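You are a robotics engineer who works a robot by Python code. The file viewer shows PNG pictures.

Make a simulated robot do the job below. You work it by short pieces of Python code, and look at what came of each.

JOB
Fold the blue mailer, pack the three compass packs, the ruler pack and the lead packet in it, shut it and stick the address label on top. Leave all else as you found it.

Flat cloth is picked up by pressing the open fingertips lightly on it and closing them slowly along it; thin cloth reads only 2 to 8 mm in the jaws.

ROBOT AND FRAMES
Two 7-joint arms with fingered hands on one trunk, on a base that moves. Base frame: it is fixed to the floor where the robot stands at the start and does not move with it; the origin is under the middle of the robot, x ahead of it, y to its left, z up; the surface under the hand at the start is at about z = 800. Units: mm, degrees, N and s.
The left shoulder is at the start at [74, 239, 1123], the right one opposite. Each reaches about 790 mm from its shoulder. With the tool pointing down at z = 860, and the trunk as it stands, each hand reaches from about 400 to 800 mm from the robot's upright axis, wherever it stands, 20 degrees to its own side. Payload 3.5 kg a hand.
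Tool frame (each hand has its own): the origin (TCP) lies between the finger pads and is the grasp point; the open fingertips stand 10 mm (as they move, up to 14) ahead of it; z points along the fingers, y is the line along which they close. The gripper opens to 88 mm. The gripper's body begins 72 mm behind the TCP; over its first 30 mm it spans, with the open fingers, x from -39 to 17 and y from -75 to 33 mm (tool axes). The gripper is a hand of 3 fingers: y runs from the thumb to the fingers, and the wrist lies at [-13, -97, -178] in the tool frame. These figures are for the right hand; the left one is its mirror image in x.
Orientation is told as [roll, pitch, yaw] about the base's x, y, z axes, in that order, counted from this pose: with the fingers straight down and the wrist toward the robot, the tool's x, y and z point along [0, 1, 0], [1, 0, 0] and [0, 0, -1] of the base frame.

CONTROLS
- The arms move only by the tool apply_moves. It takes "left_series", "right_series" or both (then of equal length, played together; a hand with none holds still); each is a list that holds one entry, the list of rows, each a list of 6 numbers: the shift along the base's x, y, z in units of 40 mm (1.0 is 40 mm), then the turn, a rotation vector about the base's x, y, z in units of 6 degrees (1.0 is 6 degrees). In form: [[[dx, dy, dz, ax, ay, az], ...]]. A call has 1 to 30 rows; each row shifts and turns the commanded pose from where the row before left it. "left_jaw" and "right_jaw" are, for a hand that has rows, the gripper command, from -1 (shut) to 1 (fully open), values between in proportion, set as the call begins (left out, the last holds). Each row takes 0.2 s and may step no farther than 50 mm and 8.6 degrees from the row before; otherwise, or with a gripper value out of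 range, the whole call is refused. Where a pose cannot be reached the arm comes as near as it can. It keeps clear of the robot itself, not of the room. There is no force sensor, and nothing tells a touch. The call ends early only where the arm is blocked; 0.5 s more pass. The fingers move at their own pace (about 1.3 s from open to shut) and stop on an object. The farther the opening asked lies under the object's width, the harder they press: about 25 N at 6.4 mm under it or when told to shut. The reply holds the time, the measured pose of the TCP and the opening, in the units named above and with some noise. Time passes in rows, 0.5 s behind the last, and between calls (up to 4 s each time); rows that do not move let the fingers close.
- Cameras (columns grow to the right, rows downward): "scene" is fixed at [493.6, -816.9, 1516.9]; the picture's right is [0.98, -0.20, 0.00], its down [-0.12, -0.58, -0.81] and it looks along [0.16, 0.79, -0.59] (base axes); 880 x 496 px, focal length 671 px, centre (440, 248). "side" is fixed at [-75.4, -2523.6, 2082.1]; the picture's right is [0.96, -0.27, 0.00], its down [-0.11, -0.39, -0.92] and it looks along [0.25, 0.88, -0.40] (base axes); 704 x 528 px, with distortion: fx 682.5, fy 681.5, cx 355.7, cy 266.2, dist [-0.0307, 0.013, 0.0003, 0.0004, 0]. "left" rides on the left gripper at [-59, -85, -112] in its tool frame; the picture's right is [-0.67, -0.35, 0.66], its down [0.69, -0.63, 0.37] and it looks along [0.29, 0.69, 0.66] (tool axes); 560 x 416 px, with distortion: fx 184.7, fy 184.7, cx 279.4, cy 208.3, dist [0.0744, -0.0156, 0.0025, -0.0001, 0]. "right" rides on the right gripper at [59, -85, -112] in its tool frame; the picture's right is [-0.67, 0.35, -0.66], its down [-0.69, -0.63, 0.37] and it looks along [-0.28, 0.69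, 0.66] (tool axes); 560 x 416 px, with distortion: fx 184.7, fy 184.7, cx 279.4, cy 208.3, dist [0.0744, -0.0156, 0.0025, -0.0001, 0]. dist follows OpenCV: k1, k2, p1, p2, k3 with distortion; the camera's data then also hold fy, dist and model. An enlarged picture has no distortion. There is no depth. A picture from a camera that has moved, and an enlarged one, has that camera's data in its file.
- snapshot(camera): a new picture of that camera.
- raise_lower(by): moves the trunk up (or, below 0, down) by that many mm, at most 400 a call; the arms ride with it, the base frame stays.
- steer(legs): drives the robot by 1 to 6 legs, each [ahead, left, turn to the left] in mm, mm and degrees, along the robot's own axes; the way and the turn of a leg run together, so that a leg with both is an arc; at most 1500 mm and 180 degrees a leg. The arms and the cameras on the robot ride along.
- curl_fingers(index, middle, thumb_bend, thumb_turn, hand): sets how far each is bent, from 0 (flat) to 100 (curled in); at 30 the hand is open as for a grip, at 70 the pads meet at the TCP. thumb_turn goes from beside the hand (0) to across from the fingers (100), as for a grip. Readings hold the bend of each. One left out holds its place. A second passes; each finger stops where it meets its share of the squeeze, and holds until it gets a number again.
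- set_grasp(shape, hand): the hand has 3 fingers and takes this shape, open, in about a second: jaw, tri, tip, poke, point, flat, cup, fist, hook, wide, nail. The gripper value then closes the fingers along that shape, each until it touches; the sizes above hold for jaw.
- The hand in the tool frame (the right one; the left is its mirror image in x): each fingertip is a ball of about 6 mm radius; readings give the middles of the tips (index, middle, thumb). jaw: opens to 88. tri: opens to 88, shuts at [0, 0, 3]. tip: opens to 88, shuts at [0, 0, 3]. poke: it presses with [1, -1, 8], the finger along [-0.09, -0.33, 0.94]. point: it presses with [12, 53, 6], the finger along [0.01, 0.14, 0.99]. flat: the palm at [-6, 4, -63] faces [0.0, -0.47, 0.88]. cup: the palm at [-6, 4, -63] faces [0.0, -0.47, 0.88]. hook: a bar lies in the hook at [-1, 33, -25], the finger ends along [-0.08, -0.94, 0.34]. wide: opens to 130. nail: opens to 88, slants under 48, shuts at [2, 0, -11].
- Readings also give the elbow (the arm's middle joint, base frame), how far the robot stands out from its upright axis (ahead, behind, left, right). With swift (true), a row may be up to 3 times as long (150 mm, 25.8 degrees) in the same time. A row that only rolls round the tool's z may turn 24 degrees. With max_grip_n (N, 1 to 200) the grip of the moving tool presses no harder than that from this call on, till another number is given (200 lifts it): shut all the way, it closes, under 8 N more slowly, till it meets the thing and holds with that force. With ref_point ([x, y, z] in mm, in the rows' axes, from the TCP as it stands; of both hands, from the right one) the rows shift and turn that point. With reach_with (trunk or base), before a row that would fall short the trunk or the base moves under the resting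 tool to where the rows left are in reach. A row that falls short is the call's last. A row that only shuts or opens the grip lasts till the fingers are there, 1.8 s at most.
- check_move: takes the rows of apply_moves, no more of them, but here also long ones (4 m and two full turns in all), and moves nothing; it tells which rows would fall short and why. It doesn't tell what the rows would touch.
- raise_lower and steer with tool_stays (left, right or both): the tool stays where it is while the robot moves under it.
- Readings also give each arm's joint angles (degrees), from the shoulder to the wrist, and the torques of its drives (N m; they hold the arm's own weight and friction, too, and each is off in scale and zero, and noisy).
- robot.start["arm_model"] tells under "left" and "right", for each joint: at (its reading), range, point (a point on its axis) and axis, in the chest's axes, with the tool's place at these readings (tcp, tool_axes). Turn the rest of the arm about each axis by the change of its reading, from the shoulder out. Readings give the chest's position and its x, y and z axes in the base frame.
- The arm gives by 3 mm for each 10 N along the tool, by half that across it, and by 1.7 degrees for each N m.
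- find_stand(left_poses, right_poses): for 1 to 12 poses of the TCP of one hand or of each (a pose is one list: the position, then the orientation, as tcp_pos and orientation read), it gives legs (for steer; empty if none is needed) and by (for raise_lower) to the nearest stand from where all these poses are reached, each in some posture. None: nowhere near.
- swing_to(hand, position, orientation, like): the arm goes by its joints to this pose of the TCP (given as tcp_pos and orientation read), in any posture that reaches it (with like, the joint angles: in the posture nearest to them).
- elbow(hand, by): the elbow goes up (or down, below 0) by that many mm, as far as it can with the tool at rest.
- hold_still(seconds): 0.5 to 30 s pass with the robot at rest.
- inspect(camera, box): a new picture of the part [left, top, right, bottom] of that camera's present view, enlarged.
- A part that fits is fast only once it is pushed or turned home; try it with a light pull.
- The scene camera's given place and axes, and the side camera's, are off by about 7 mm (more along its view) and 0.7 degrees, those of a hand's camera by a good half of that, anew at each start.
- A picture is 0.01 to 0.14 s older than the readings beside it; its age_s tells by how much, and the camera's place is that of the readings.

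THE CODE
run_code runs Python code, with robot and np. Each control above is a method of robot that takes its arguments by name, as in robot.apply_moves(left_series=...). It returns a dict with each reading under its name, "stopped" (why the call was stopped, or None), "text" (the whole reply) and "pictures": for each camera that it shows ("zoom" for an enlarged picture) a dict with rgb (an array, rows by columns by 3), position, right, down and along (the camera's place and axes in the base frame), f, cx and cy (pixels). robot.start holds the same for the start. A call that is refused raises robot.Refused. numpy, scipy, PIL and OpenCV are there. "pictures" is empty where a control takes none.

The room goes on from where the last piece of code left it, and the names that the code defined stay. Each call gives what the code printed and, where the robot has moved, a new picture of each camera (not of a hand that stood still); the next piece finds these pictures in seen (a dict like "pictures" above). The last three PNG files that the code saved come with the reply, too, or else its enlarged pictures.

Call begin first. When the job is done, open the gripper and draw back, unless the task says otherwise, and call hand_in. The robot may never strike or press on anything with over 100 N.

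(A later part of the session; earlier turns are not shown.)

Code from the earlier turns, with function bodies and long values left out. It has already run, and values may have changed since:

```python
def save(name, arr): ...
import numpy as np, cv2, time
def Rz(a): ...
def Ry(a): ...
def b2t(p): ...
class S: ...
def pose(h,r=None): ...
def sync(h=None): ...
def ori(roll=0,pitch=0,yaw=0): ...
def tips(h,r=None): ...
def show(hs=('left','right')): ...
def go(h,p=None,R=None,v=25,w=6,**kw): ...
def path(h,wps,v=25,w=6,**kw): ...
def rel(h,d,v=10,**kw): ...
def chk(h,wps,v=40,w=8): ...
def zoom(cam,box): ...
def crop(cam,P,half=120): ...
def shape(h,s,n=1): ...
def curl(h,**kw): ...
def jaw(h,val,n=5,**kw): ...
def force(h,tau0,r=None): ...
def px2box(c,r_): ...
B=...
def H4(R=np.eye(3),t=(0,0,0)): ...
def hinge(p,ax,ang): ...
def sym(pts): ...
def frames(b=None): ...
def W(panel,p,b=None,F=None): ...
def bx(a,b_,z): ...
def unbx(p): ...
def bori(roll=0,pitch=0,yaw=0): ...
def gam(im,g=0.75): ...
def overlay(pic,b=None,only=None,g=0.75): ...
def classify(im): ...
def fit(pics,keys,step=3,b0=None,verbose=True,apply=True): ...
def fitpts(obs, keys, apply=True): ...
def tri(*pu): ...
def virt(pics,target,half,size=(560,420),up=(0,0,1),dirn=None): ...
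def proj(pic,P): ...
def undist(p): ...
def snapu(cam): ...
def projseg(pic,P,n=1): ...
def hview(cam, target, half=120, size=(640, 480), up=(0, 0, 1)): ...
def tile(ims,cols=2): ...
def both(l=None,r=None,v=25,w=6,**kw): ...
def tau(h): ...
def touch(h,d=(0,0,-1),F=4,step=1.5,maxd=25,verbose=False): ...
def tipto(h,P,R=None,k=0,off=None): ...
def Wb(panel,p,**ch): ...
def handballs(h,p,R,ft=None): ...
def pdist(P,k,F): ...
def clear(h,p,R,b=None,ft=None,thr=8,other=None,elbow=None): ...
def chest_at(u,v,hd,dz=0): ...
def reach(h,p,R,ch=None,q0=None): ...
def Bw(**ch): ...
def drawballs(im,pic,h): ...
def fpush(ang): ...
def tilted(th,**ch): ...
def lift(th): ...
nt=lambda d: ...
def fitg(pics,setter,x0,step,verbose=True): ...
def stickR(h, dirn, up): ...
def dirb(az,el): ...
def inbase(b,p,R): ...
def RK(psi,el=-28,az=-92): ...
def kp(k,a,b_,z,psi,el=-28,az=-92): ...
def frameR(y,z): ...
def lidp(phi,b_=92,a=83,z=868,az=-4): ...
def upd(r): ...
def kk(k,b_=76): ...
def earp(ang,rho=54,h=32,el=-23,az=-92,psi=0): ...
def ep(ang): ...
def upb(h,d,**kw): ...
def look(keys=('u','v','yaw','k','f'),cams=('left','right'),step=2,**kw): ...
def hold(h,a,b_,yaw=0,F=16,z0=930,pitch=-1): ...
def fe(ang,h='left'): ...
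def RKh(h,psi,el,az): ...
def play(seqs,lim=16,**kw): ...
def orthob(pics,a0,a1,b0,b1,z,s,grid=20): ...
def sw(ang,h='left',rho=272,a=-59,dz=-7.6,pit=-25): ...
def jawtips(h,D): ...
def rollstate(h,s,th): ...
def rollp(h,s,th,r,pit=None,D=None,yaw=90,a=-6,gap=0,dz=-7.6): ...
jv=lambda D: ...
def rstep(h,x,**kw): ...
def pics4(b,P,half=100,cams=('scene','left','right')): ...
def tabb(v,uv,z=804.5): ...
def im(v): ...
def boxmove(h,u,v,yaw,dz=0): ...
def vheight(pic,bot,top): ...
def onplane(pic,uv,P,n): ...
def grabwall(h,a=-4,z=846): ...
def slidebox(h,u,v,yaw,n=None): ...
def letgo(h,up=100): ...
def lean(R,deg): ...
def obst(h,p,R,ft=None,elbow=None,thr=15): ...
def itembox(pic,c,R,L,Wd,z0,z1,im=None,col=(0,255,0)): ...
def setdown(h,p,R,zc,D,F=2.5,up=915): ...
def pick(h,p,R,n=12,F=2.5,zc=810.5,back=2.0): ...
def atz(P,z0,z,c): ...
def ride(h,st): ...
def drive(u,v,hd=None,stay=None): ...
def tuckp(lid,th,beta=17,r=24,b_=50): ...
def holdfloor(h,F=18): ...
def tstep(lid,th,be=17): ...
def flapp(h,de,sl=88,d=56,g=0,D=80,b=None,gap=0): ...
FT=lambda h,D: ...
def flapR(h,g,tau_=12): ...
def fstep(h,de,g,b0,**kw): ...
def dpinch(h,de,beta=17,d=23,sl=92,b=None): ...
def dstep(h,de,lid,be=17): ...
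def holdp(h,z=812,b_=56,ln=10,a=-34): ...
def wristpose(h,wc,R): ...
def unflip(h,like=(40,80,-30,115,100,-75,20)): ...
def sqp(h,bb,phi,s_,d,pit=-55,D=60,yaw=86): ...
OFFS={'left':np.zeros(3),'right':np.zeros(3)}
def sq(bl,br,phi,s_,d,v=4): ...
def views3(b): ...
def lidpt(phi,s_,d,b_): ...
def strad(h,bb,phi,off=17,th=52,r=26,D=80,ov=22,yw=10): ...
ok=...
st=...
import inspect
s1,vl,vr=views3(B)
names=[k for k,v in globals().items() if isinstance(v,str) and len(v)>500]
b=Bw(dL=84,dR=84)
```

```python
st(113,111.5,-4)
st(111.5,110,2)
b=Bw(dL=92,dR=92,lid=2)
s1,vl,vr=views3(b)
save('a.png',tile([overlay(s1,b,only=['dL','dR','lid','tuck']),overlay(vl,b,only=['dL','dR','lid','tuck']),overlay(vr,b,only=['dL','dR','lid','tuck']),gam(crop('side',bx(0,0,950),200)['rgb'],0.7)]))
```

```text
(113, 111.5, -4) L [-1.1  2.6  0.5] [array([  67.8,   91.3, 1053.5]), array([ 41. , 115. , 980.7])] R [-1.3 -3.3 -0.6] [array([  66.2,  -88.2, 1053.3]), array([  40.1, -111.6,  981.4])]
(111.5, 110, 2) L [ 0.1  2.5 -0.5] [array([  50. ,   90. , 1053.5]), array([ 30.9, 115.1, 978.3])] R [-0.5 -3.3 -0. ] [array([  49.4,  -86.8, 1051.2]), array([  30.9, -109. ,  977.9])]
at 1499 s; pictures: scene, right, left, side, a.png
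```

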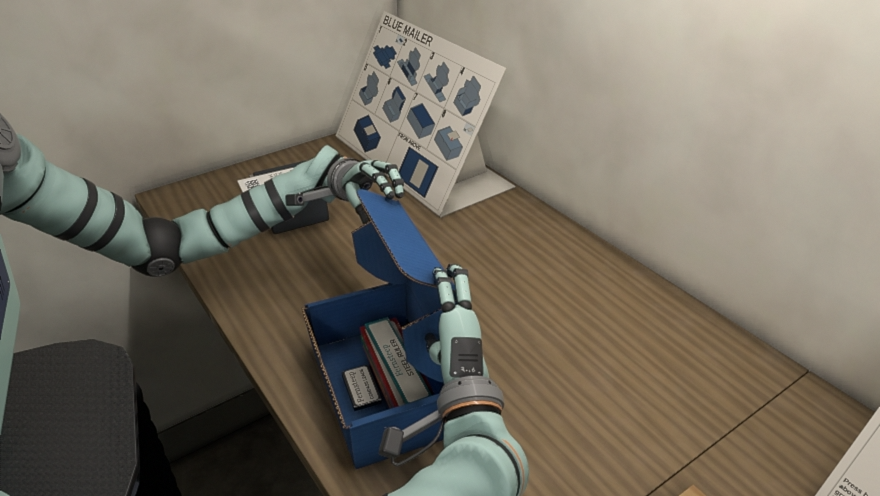

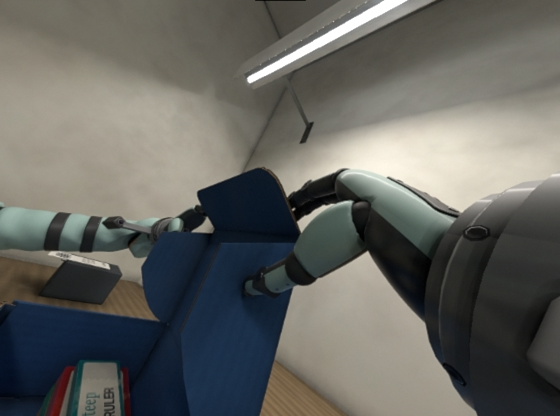

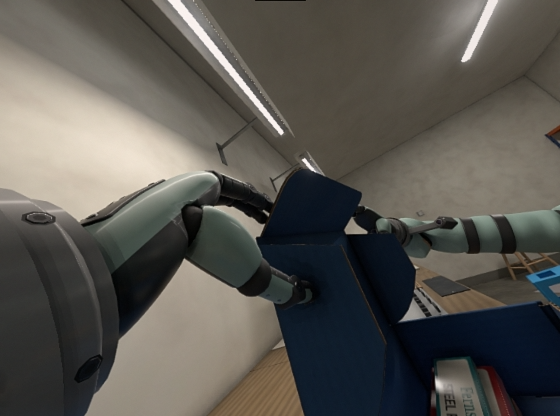

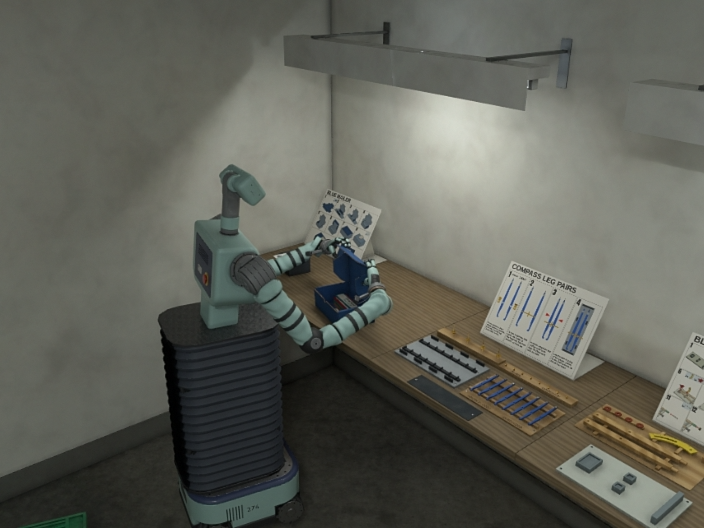

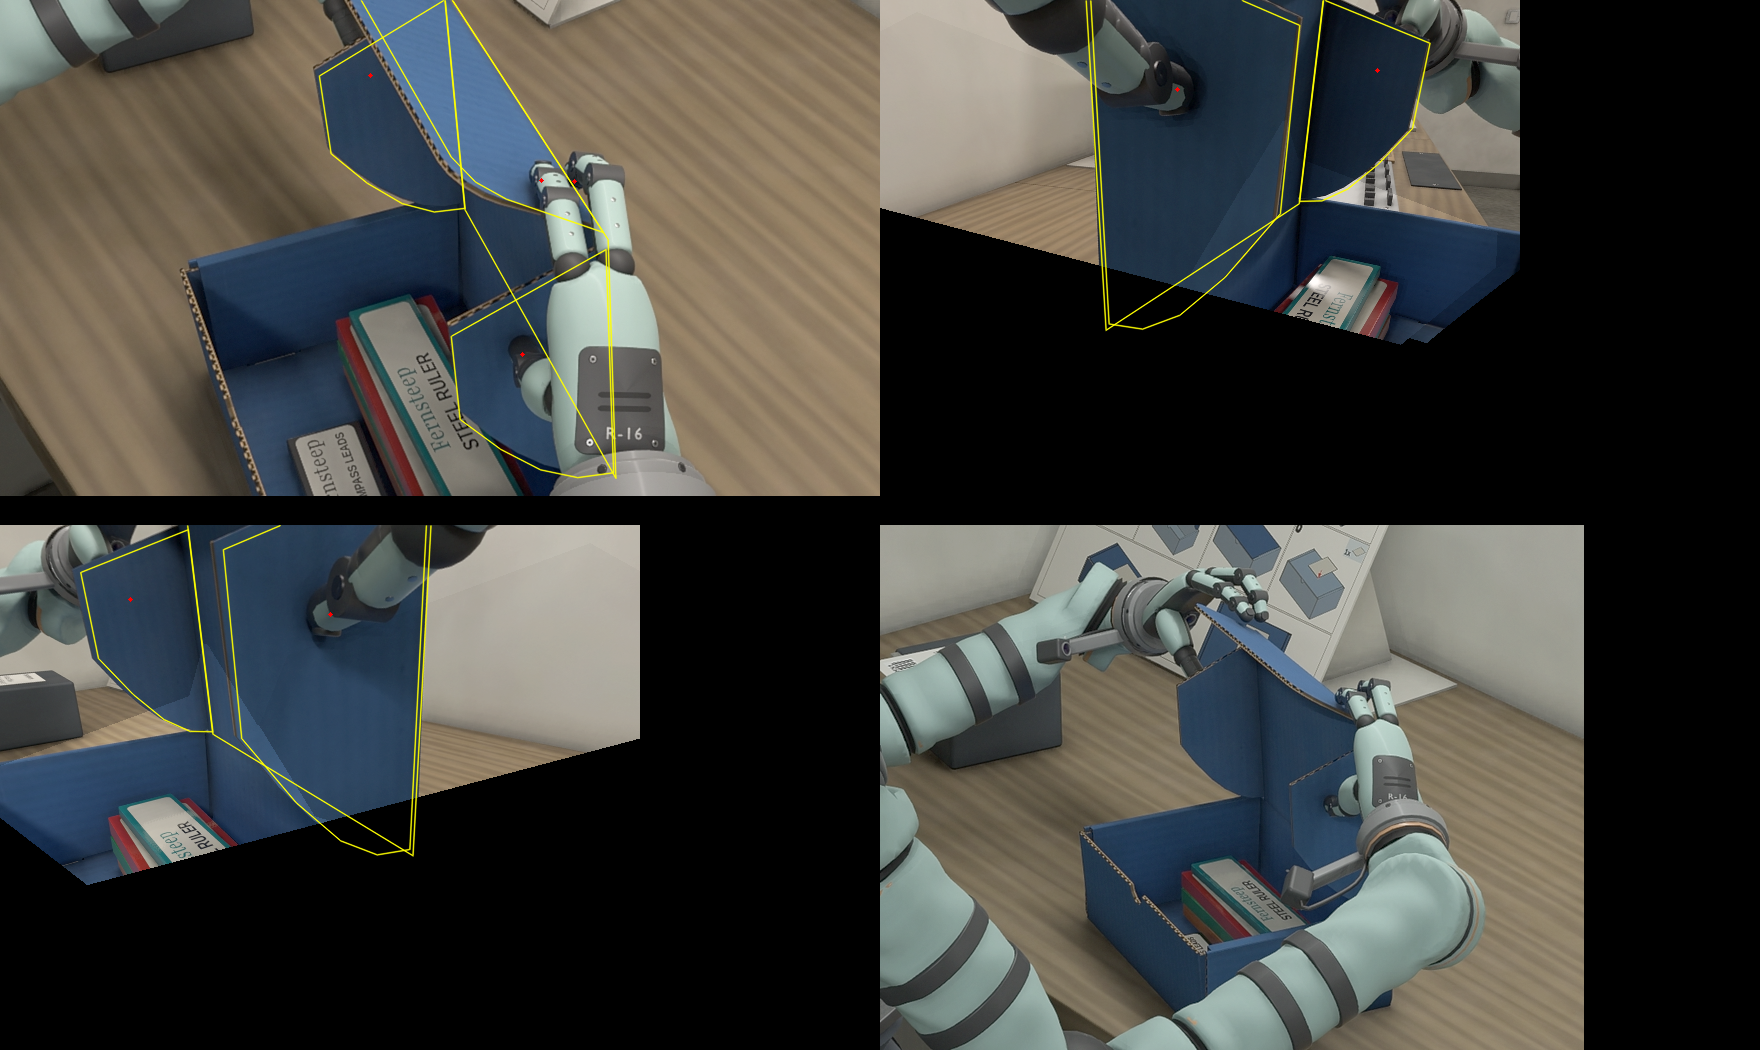

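```python
st(110.5,110,8)
st(110.5,110,14)
st(110.5,110,19)
b=Bw(dL=93,dR=93,lid=19,tuck=56)
s1,vl,vr=views3(b)
on=['dL','dR','lid','tuck']
save('a.png',tile([overlay(s1,b,only=on),gam(vl['rgb'],.6),gam(vr['rgb'],.6),gam(crop('side',bx(0,0,930),160)['rgb'],0.7)]))
```

```text
(110.5, 110, 8) L [0.6 2.5 0.3] [array([  33.6,   87.4, 1047.8]), array([ 22.1, 111.8, 971.8])] R [-0.5 -3.3 -0.2] [array([  31.6,  -86.4, 1049.1]), array([  21. , -108.8,  973.2])]
(110.5, 110, 14) L [0.4 3.6 0.7] [array([  16.7,   88.7, 1042.8]), array([ 14.6, 112.5, 964.6])] R [-0.6 -4.5  0.1] [array([  16.2,  -85.9, 1045.2]), array([  12.3, -108.4,  967.5])]
(110.5, 110, 19) L [-0.3  4.   1.1] [array([   2.4,   88.6, 1036.9]), array([  5.7, 111.9, 959.7])] R [-0.4 -5.   0.6] [array([  -1.6,  -85.5, 1038.2]), array([   2.1, -108.6,  960.1])]
at 1503 s; pictures: scene, right, left, side, a.png
```

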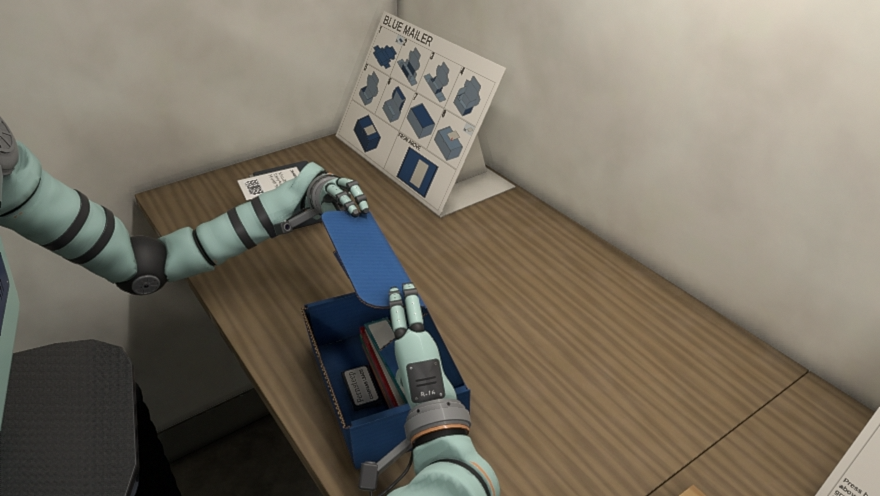

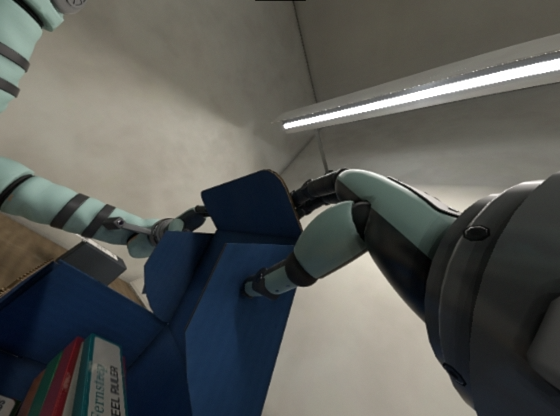

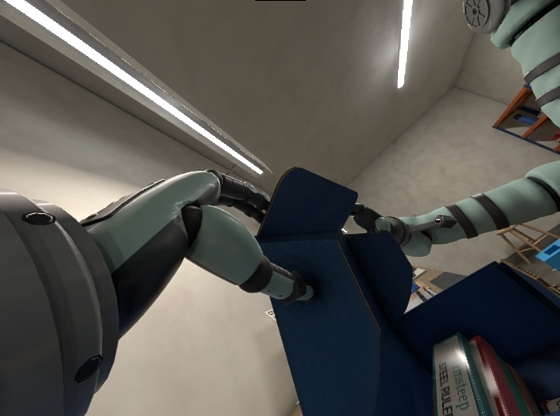

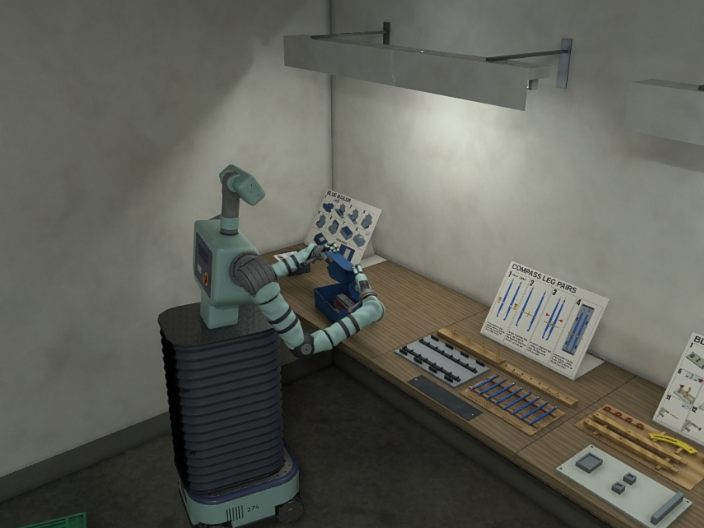

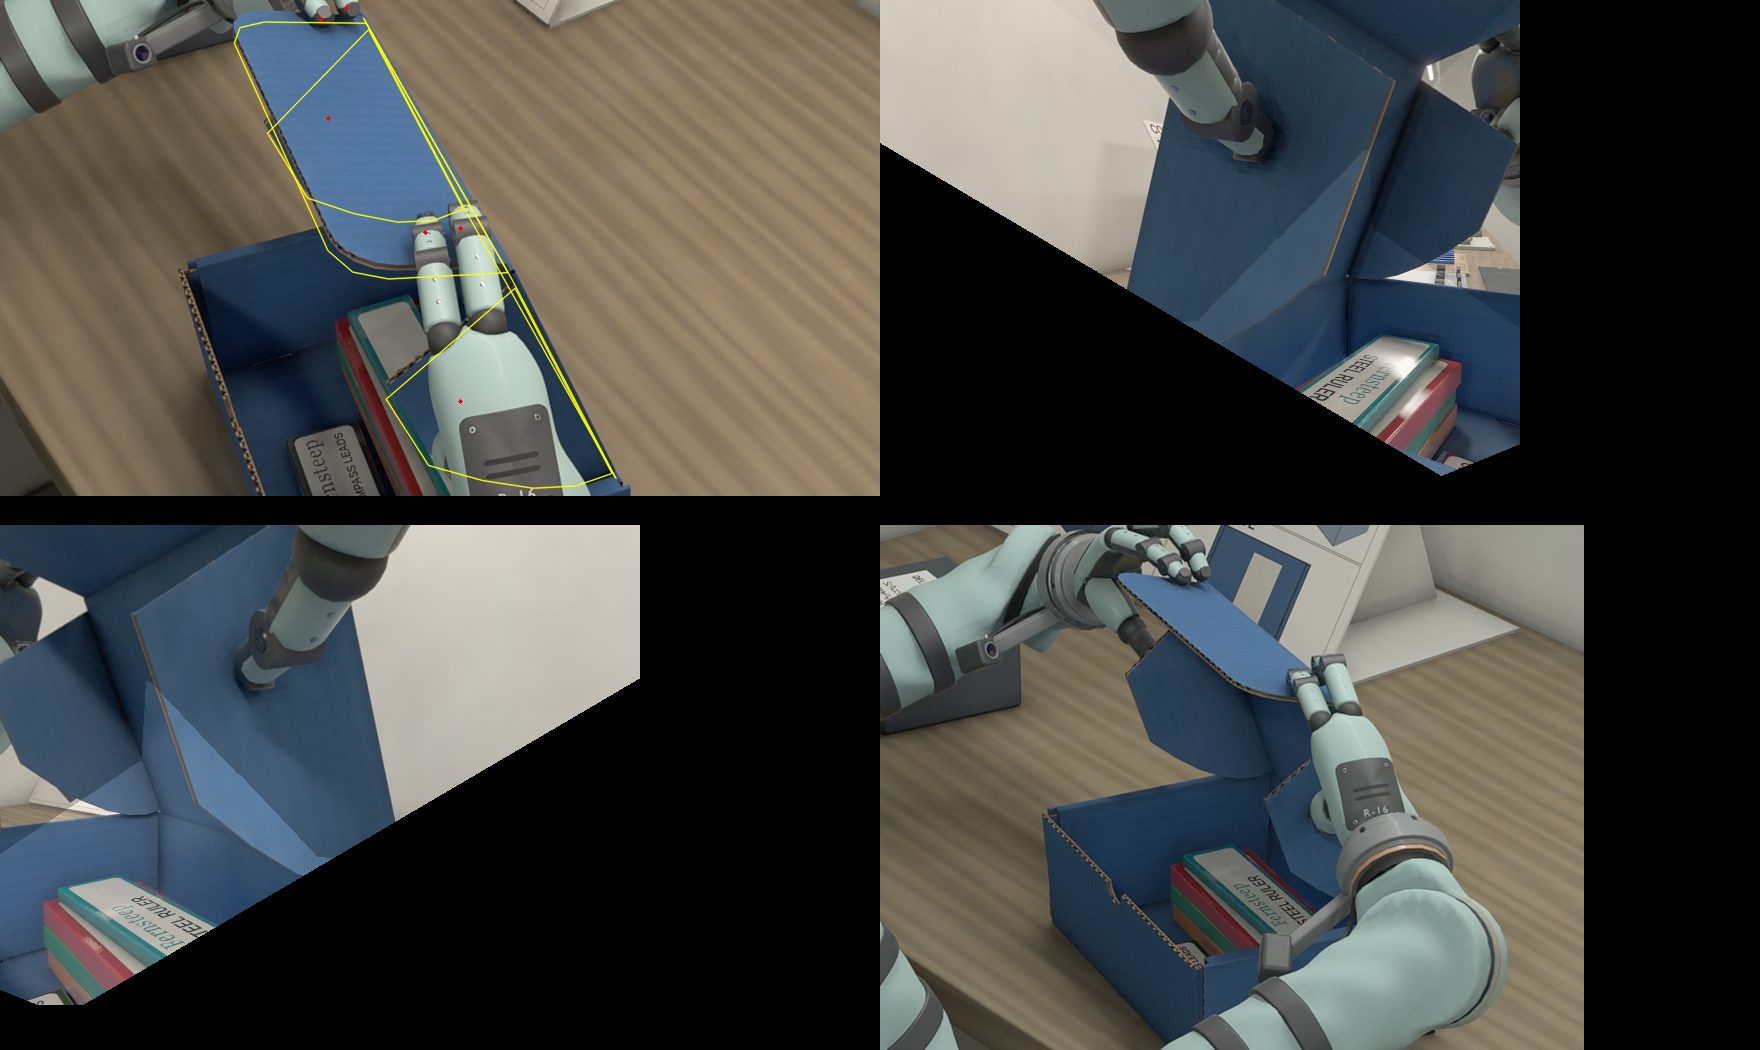

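```python
st(111,110.5,25)
st(111,110.5,31)
st(111,110.5,36)
b=Bw(dL=94,dR=94,lid=36,tuck=56)
s1,vl,vr=views3(b)
save('a.png',tile([overlay(s1,b,only=on),gam(vl['rgb'],.6),gam(vr['rgb'],.6),gam(crop('side',bx(0,0,920),160)['rgb'],0.7)]))
```

```text
(111, 110.5, 25) L [ 0.6  3.8 -0.1] [array([ -14.3,   90.1, 1029.6]), array([ -3.3, 114.7, 952.9])] R [-0.4 -4.1  1.3] [array([ -15.1,  -86.3, 1027.7]), array([  -4.9, -110.6,  951. ])]
(111, 110.5, 31) L [0.8 4.  1.4] [array([ -28.9,   89.5, 1015.9]), array([ -9.5, 113. , 942.2])] R [-1.5 -5.1  0.9] [array([ -31.7,  -86. , 1018.2]), array([ -11.8, -109.4,  943. ])]
(111, 110.5, 36) L [0.7 4.6 1.5] [array([ -43.3,   90.1, 1006.7]), array([-16.8, 114.1, 933. ])] R [-0.4 -4.6 -0.4] [array([ -43.6,  -85.4, 1009.4]), array([ -17.4, -110.9,  935.2])]
at 1507 s; pictures: scene, right, left, side, a.png
```

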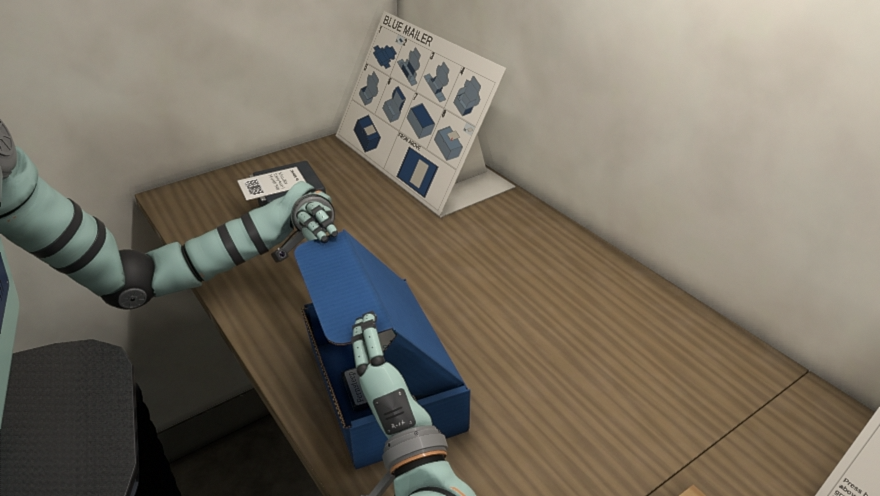

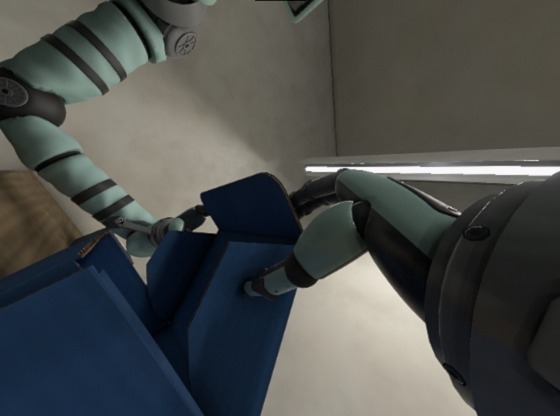

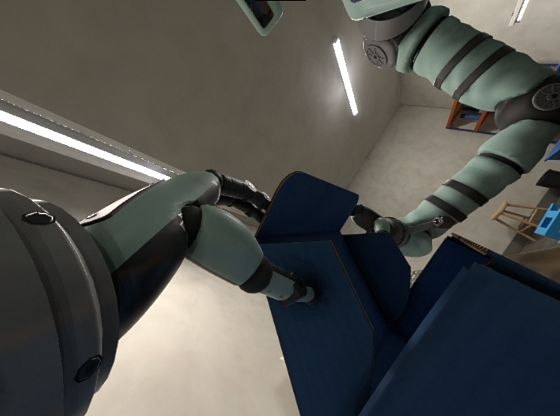

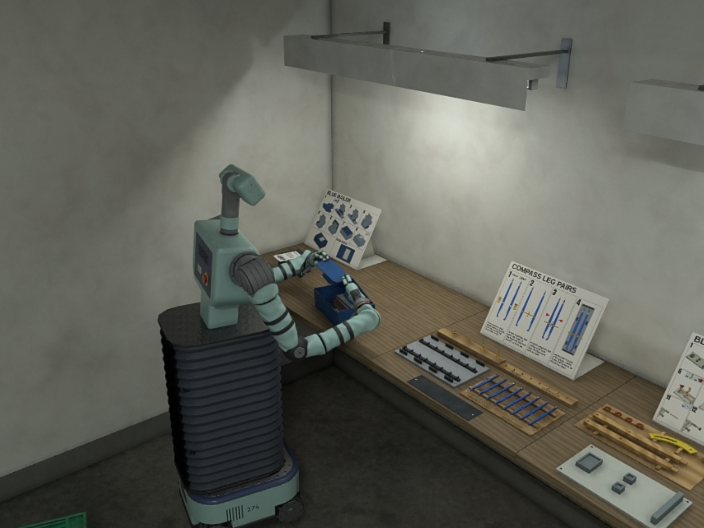

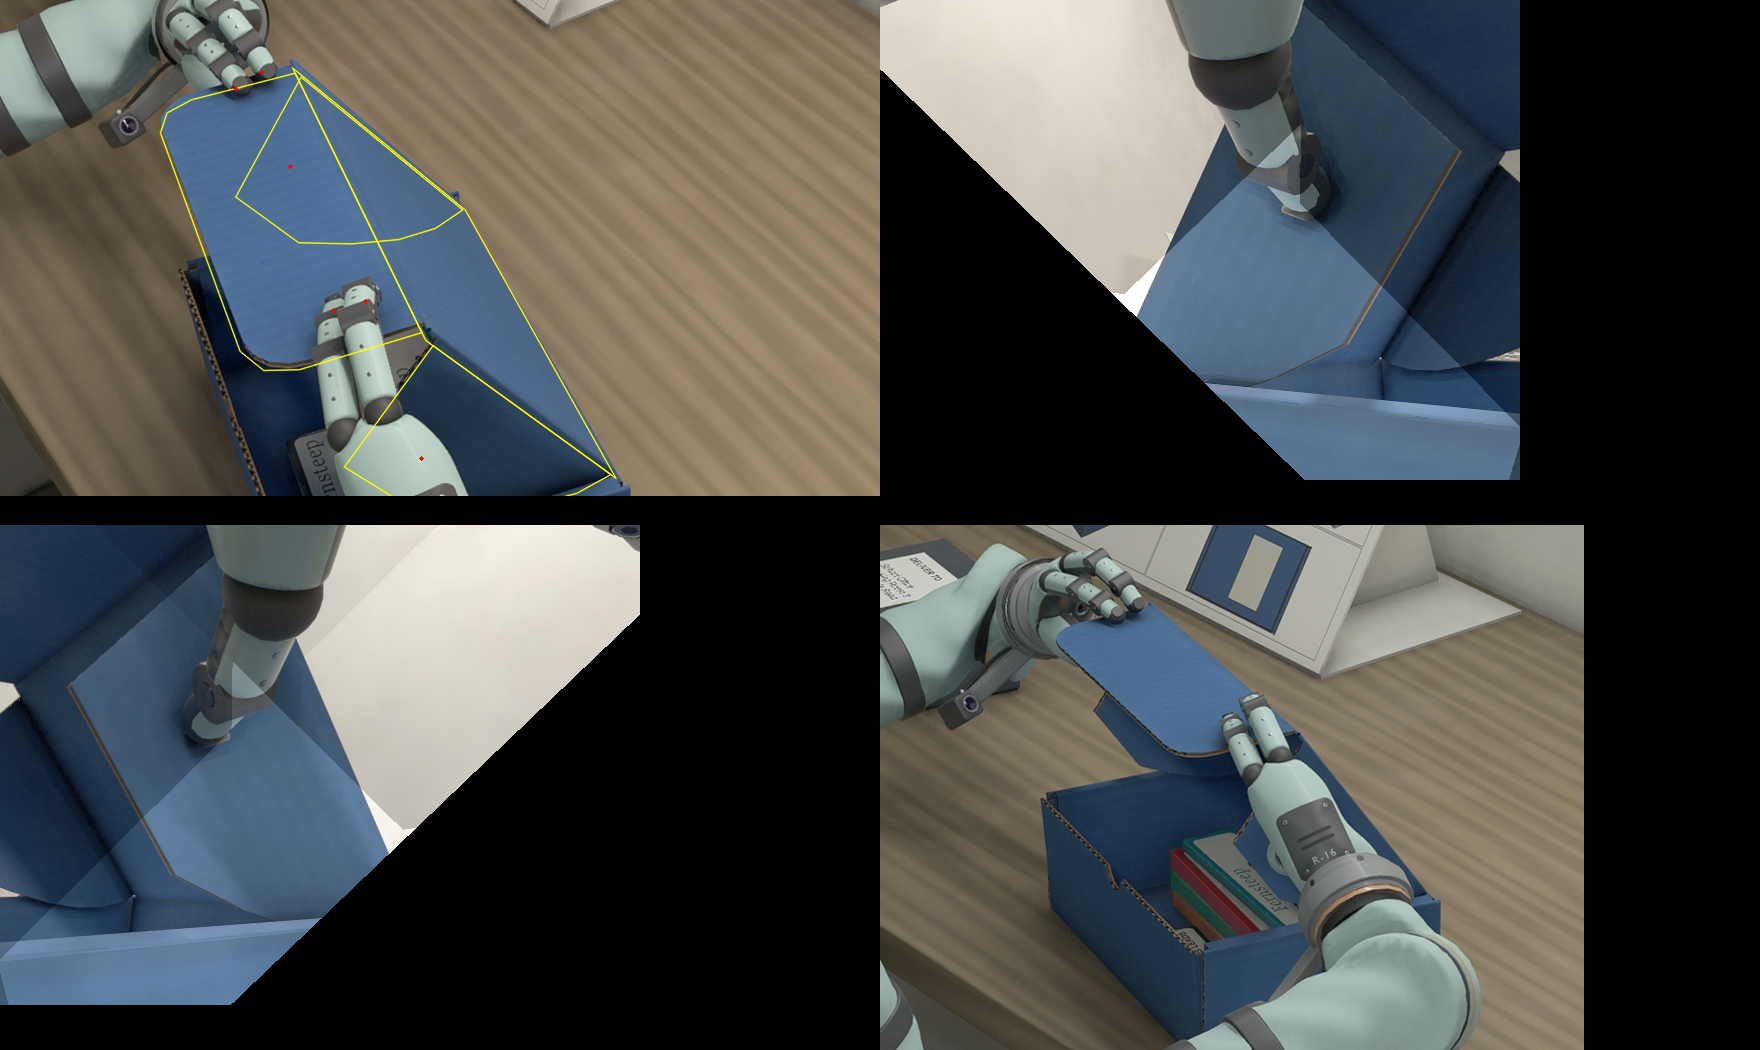

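```python
B.update(lid=36,tuck=56,dL=92,dR=92)
for phi in (42,48,52):
    for off in (17,22):
        b=Bw(lid=phi)
        for h in ('left','right'):
            p,R=strad(h,111,phi,off=off)
            q,e,el=reach(h,p,R)
            print(phi,off,h,q,e,clear(h,p,R,b,thr=12,elbow=el))
def corner(phi,th,r=45,q=35,b_=-10,rho=9.0,rhof=9.0):
    T=W('tuck',(303+r,b_,-rho),Bw(lid=phi,tuck=th)); Fp=W('lid',(303-q,b_,-rhof),Bw(lid=phi,tuck=th))
    d=unbx(Fp)-unbx(T); D=np.linalg.norm(d); pit=-np.degrees(np.arctan2(d[2],d[0]))
    R=bori(0,pit,0); p=(T+Fp)/2-R@np.array([0,0,2.7])
    return p,R,D,pit
for phi,th in((48,56),(48,80),(50,102),(60,102),(67,102)):
    p,R,D,pit=corner(phi,th); q,e,el=reach('right',p,R,q0=[20,10,0,90,0,0,0])
    print(phi,th,unbx(p).round(),round(D),round(pit),q,e,clear('right',p,R,Bw(lid=phi,tuck=th),ft=FT('right',D),thr=6,other=pose('left')[:2]))
print([k for k in ('go','path','rel','swing','chk','unflip','curl','shape','ik') if k in globals()])
```

```text
42 17 left [25, 11, 10, 84, 157, -109, -69] 0.0 {'idx-tuck': 8, 'idxT-tuck': 2, 'midT-tuck': 7, 'thbT-dL': 0}
42 17 right [24, 9, 7, 87, 152, -103, -73] 0.0 {'idx-tuck': 8, 'idxT-tuck': 4, 'midT-tuck': 7, 'thbT-dR': 0}
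42 22 left [23, 11, 10, 86, 155, -105, -66] 0.0 {'idx-tuck': 9, 'idxT-tuck': 3, 'midT-tuck': 6, 'thbT-dL': 0}
42 22 right [22, 9, 7, 89, 150, -100, -69] 0.0 {'idx-tuck': 9, 'idxT-tuck': 4, 'midT-tuck': 6, 'thbT-dR': 0}
48 17 left [24, 10, 10, 83, 159, -114, -74] 0.0 {'idx-tuck': 8, 'idxT-tuck': 2, 'midT-tuck': 7, 'thbT-dL': 0}
48 17 right [23, 8, 7, 85, 154, -108, -78] 0.0 {'idx-tuck': 8, 'idxT-tuck': 4, 'midT-tuck': 7, 'thbT-dR': 0}
48 22 left [22, 10, 10, 84, 158, -111, -71] 0.0 {'idx-tuck': 9, 'idxT-tuck': 3, 'midT-tuck': 6, 'thbT-dL': 0}
48 22 right [21, 8, 7, 87, 153, -105, -74] 0.0 {'idx-tuck': 9, 'idxT-tuck': 4, 'midT-tuck': 6, 'thbT-dR': 0}
52 17 left [24, 10, 10, 82, 161, -117, -77] 0.1 {'idx-tuck': 8, 'idxT-tuck': 2, 'midT-tuck': 7, 'thbT-dL': 0}
52 17 right [22, 8, 7, 84, 156, -111, -81] 0.1 {'idx-tuck': 8, 'idxT-tuck': 4, 'midT-tuck': 7, 'thbT-dR': 0}
52 22 left [22, 10, 10, 83, 159, -114, -74] 0.0 {'idx-tuck': 9, 'idxT-tuck': 3, 'midT-tuck': 6, 'thb-sL': 11, 'thb-pL': 11, 'thbT-dL': 0}
52 22 right [21, 8, 7, 86, 154, -108, -78] 0.0 {'idx-tuck': 9, 'idxT-tuck': 4, 'midT-tuck': 6, 'thb-sR': 12, 'thb-pR': 12, 'thbT-dR': 0}
48 56 [-41. -10. 972.] 79 11 [45, -21, -13, 106, 49, -162, 90] 10.1 {'idxT-lid': 1, 'midT-lid': 1, 'thbT-tuck': 2}
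48 80 [-39. -10. 963.] 73 -3 [36, -21, -21, 113, 21, -138, 70] 0.0 {'idxT-lid': 1, 'midT-lid': 1, 'thbT-tuck': 2}
50 102 [-37. -10. 952.] 65 -18 [22, -21, -29, 118, -5, -107, 52] 0.0 {'idxT-lid': 1, 'midT-lid': 1, 'thbT-tuck': 2}
60 102 [-47. -10. 932.] 65 -28 [7, -21, -36, 120, -24, -82, 44] 0.0 {'idxT-lid': 1, 'midT-lid': 1, 'thbT-tuck': 2}
67 102 [-53. -10. 916.] 65 -35 [-2, -21, -38, 119, -36, -63, 41] 0.1 {'idxT-lid': 1, 'midT-lid': 1, 'thbT-tuck': 2}
['go', 'path', 'rel', 'swing', 'chk', 'unflip', 'curl', 'shape', 'ik']
at 1507 s; pictures: none, as the robot has not moved
```

```python
st(111.5,111,42,off=20)
st(112,111.5,48,off=23)
st(118,118,48,off=23)
b=Bw(dL=90,dR=90,lid=48,tuck=54)
s1=crop('scene',bx(0,0,920),140); vl=hview('left',bx(0,105,900),80); vr=hview('right',bx(0,-105,900),80)
save('a.png',tile([overlay(s1,b,only=on+['f']),gam(vl['rgb'],.6),gam(vr['rgb'],.6),gam(crop('side',bx(0,0,920),160)['rgb'],0.7)]))
print([ (j['range']) for j in robot.start['arm_model']['right']['joints']] if 'joints' in robot.start['arm_model']['right'] else robot.start['arm_model']['right'].keys())
```

```text
(111.5, 111, 42) L [-0.4  3.3  1.8] [array([-52.8,  88.6, 995.4]), array([-24.6, 111.6, 927.3])] R [-0.5 -5.  -0.6] [array([-57.3, -85. , 995.5]), array([ -26. , -109.1,  923.5])]
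(112, 111.5, 48) L [1.1 3.5 0.8] [array([-65.8,  89.7, 982.2]), array([-31.3, 113.4, 914. ])] R [-0.2 -4.3 -0.2] [array([-67.3, -87.5, 982. ]), array([ -34.2, -111.5,  912.4])]
(118, 118, 48) L [0.7 2.4 0.9] [array([-65. ,  95.1, 981.6]), array([-31.7, 119.4, 913. ])] R [-0.1 -4.  -0.8] [array([-69.2, -93.4, 981.8]), array([ -36.5, -116.1,  910.6])]
dict_keys(['at', 'range', 'point', 'axis', 'slides', 'tcp', 'tool_axes'])
at 1511 s; pictures: scene, right, left, side, a.png
```

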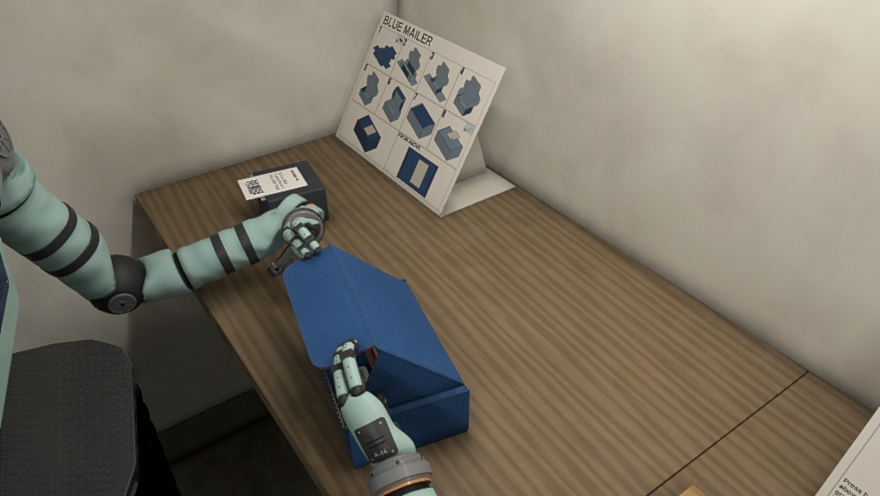

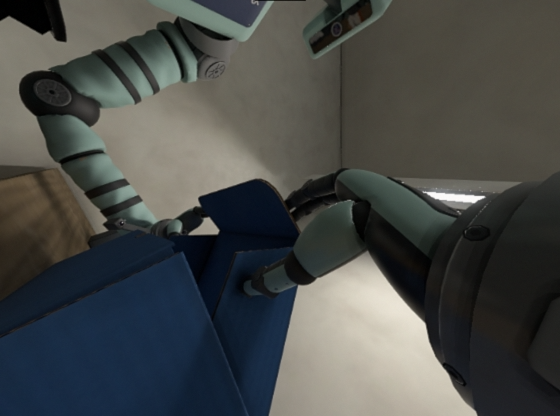

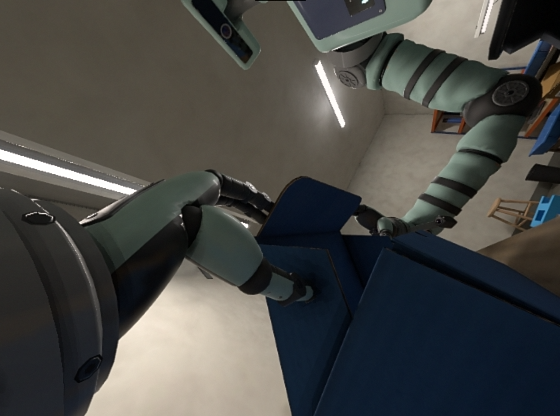

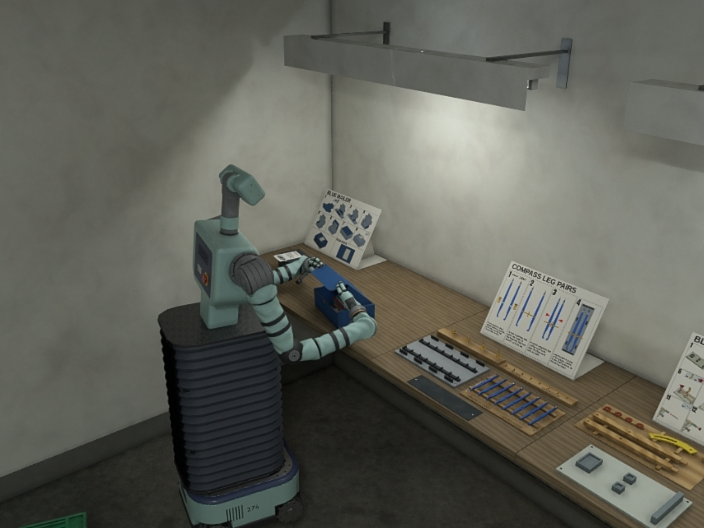

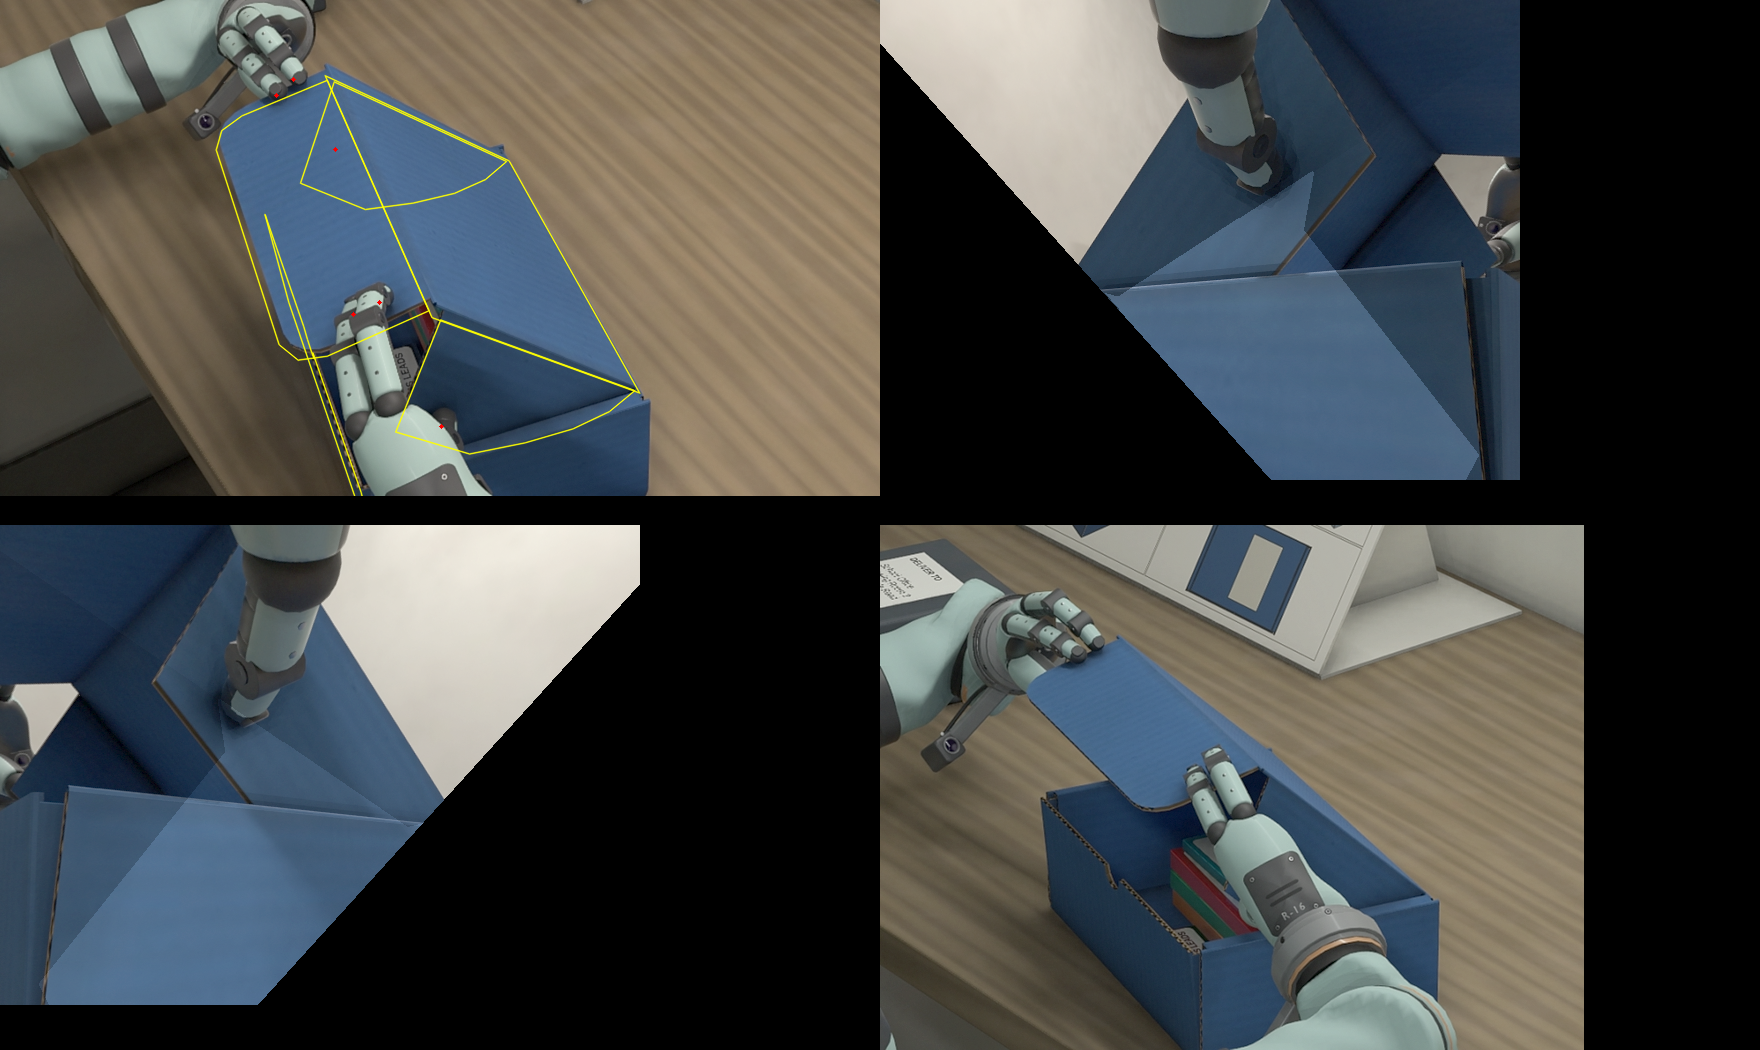

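```python
print(robot.start['arm_model']['right']['range'])
B.update(lid=48,tuck=54,dL=90,dR=90)
rel('left',Rz(B['yaw'])@np.array([0,-2,0]))
rel('right',Rz(B['yaw'])@np.array([0,-2,9]),v=4)
rel('right',Rz(B['yaw'])@np.array([0,-45,12]),v=10)
rel('right',Rz(B['yaw'])@np.array([0,-25,60]),v=20)
def corner(phi,th,r=45,D=65,b_=-15,rho=9.0,rhof=10.0):
    bb=Bw(lid=phi,tuck=th); T=W('tuck',(303+r,b_,-rho),bb); M=frames(bb)['lid']; n=-M[:3,2]; o=W('lid',(200,0,0),bb)
    from scipy.optimize import brentq
    f=lambda pit:(T+bori(0,pit,0)@np.array([0,D,1.2])-o)@n-rhof
    pit=brentq(f,-70,35); R=bori(0,pit,0)
    return T-R@np.array([0,-D/2-0.5,2]),R,pit
for phi,th in((48,54),(48,60),(48,80),(50,102),(60,102),(66,102)):
    p,R,pit=corner(phi,th); print(phi,th,unbx(p).round(),round(pit),reach('right',p,R,q0=[20,10,0,90,0,0,0])[:2])
p,R,pit=corner(48,58)
wps=[(bx(-30,-170,1050),bori(0,-45,60)),(bx(-40,-110,1050),bori(0,-25,30)),(p+[0,0,50],bori(0,-8,0)),(p,bori(0,-8,0))]
print(chk('right',wps))
show()
```

```text
[[-66.0, 170.0], [-23.0, 147.0], [-147.0, 147.0], [2.0, 144.0], [-164.0, 164.0], [-164.0, 164.0], [-172.0, 172.0]]
48 54 [-47. -15. 980.] 2 ([41, -21, -18, 113, 38, -156, 84], 0.1)
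48 60 [-47. -15. 977.] -2 ([38, -21, -20, 115, 28, -146, 75], 0.0)
48 80 [-43. -15. 968.] -13 ([27, -21, -27, 119, 5, -121, 58], 0.0)
50 102 [-36. -15. 953.] -20 ([19, -21, -30, 120, -9, -102, 49], 0.2)
60 102 [-47. -15. 932.] -30 ([5, -21, -36, 121, -26, -77, 42], 0.1)
66 102 [-52. -15. 919.] -36 ([-3, -21, -38, 119, -37, -61, 40], 0.1)
every row is in reach
right fingertips at the last pose, as now bent (base frame): [[545.0, -174.0, 982.0], [547.0, -188.0, 982.0], [467.0, -192.0, 971.0]]
left [ 419.3 -255.   949.8] [  66.6  -63.  -157.9]  err [-0.4  0.   3.9] 0.1 w 67.7 bend [39.0, 39.0, 40.0, 99.0] q [22, 11, 10, 86, 158, -110, -70]
right [ 342.1 -535.7 1027.8] [-65.8 -63.1 127.6]  err [-3.2 -2.   0.1] 0.4 w 69.6 bend [39.0, 39.0, 37.0, 99.0] q [22, 20, 12, 96, 162, -100, -62]
at 1515 s; pictures: scene, right, side
```

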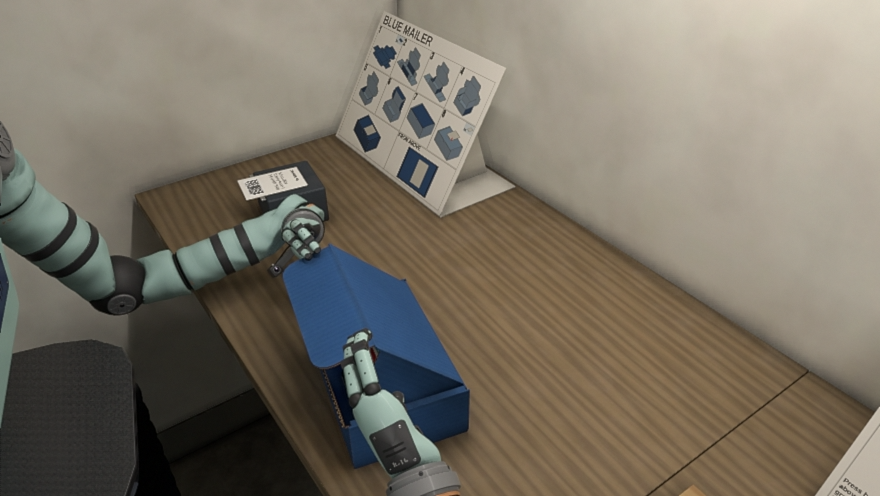

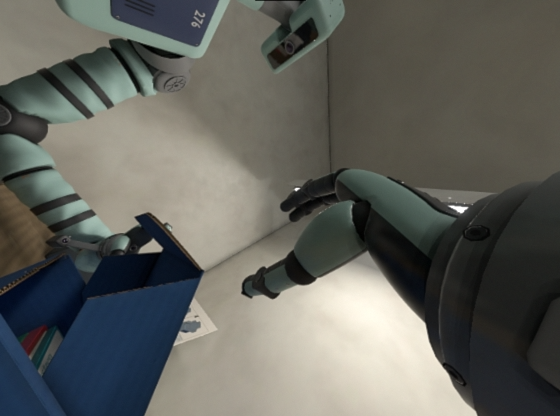

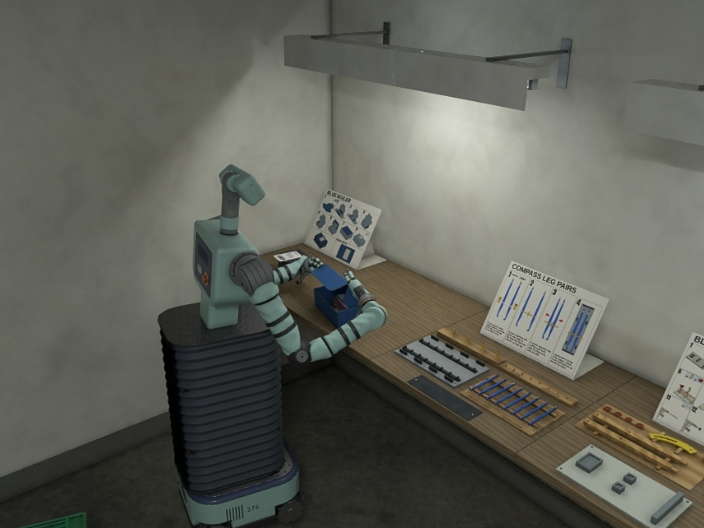

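```python
vr=hview('right',bx(-30,-60,925),110,size=(800,600))
s1=crop('scene',bx(0,0,900),150)
save('a.png',tile([overlay(vr,B,only=['lid','tuck','f','dR','sR','k']),overlay(s1,B,only=['lid','tuck','f','dR','sR','k'])]))
path('right',wps[:2],v=25,w=6)
go('right',p+[0,0,45],bori(0,-8,0),right_jaw=jv(65))
show(); print(unbx(tips('right')))
```

```text
left [ 419.2 -255.3  949.1] [  66.6  -63.  -157.9]  err [-0.6 -0.2  3.2] 0.1 w 67.7 bend [39.0, 39.0, 40.0, 99.0] q [22, 11, 10, 85, 158, -110, -70]
right [ 384.4 -374.7 1025.2] [  0.4  -7.8 -14.9]  err [-4.4  0.3  2.3] 0.4 w 55.5 bend [46.0, 46.0, 44.0, 99.0] q [76, 27, -53, 122, 100, -154, 150]
[[ -19.1  -10.6 1025.7]
 [ -18.8  -24.7 1026.4]
 [ -84.3  -15.9 1018.3]]
at 1520 s; pictures: scene, right, side, a.png
```

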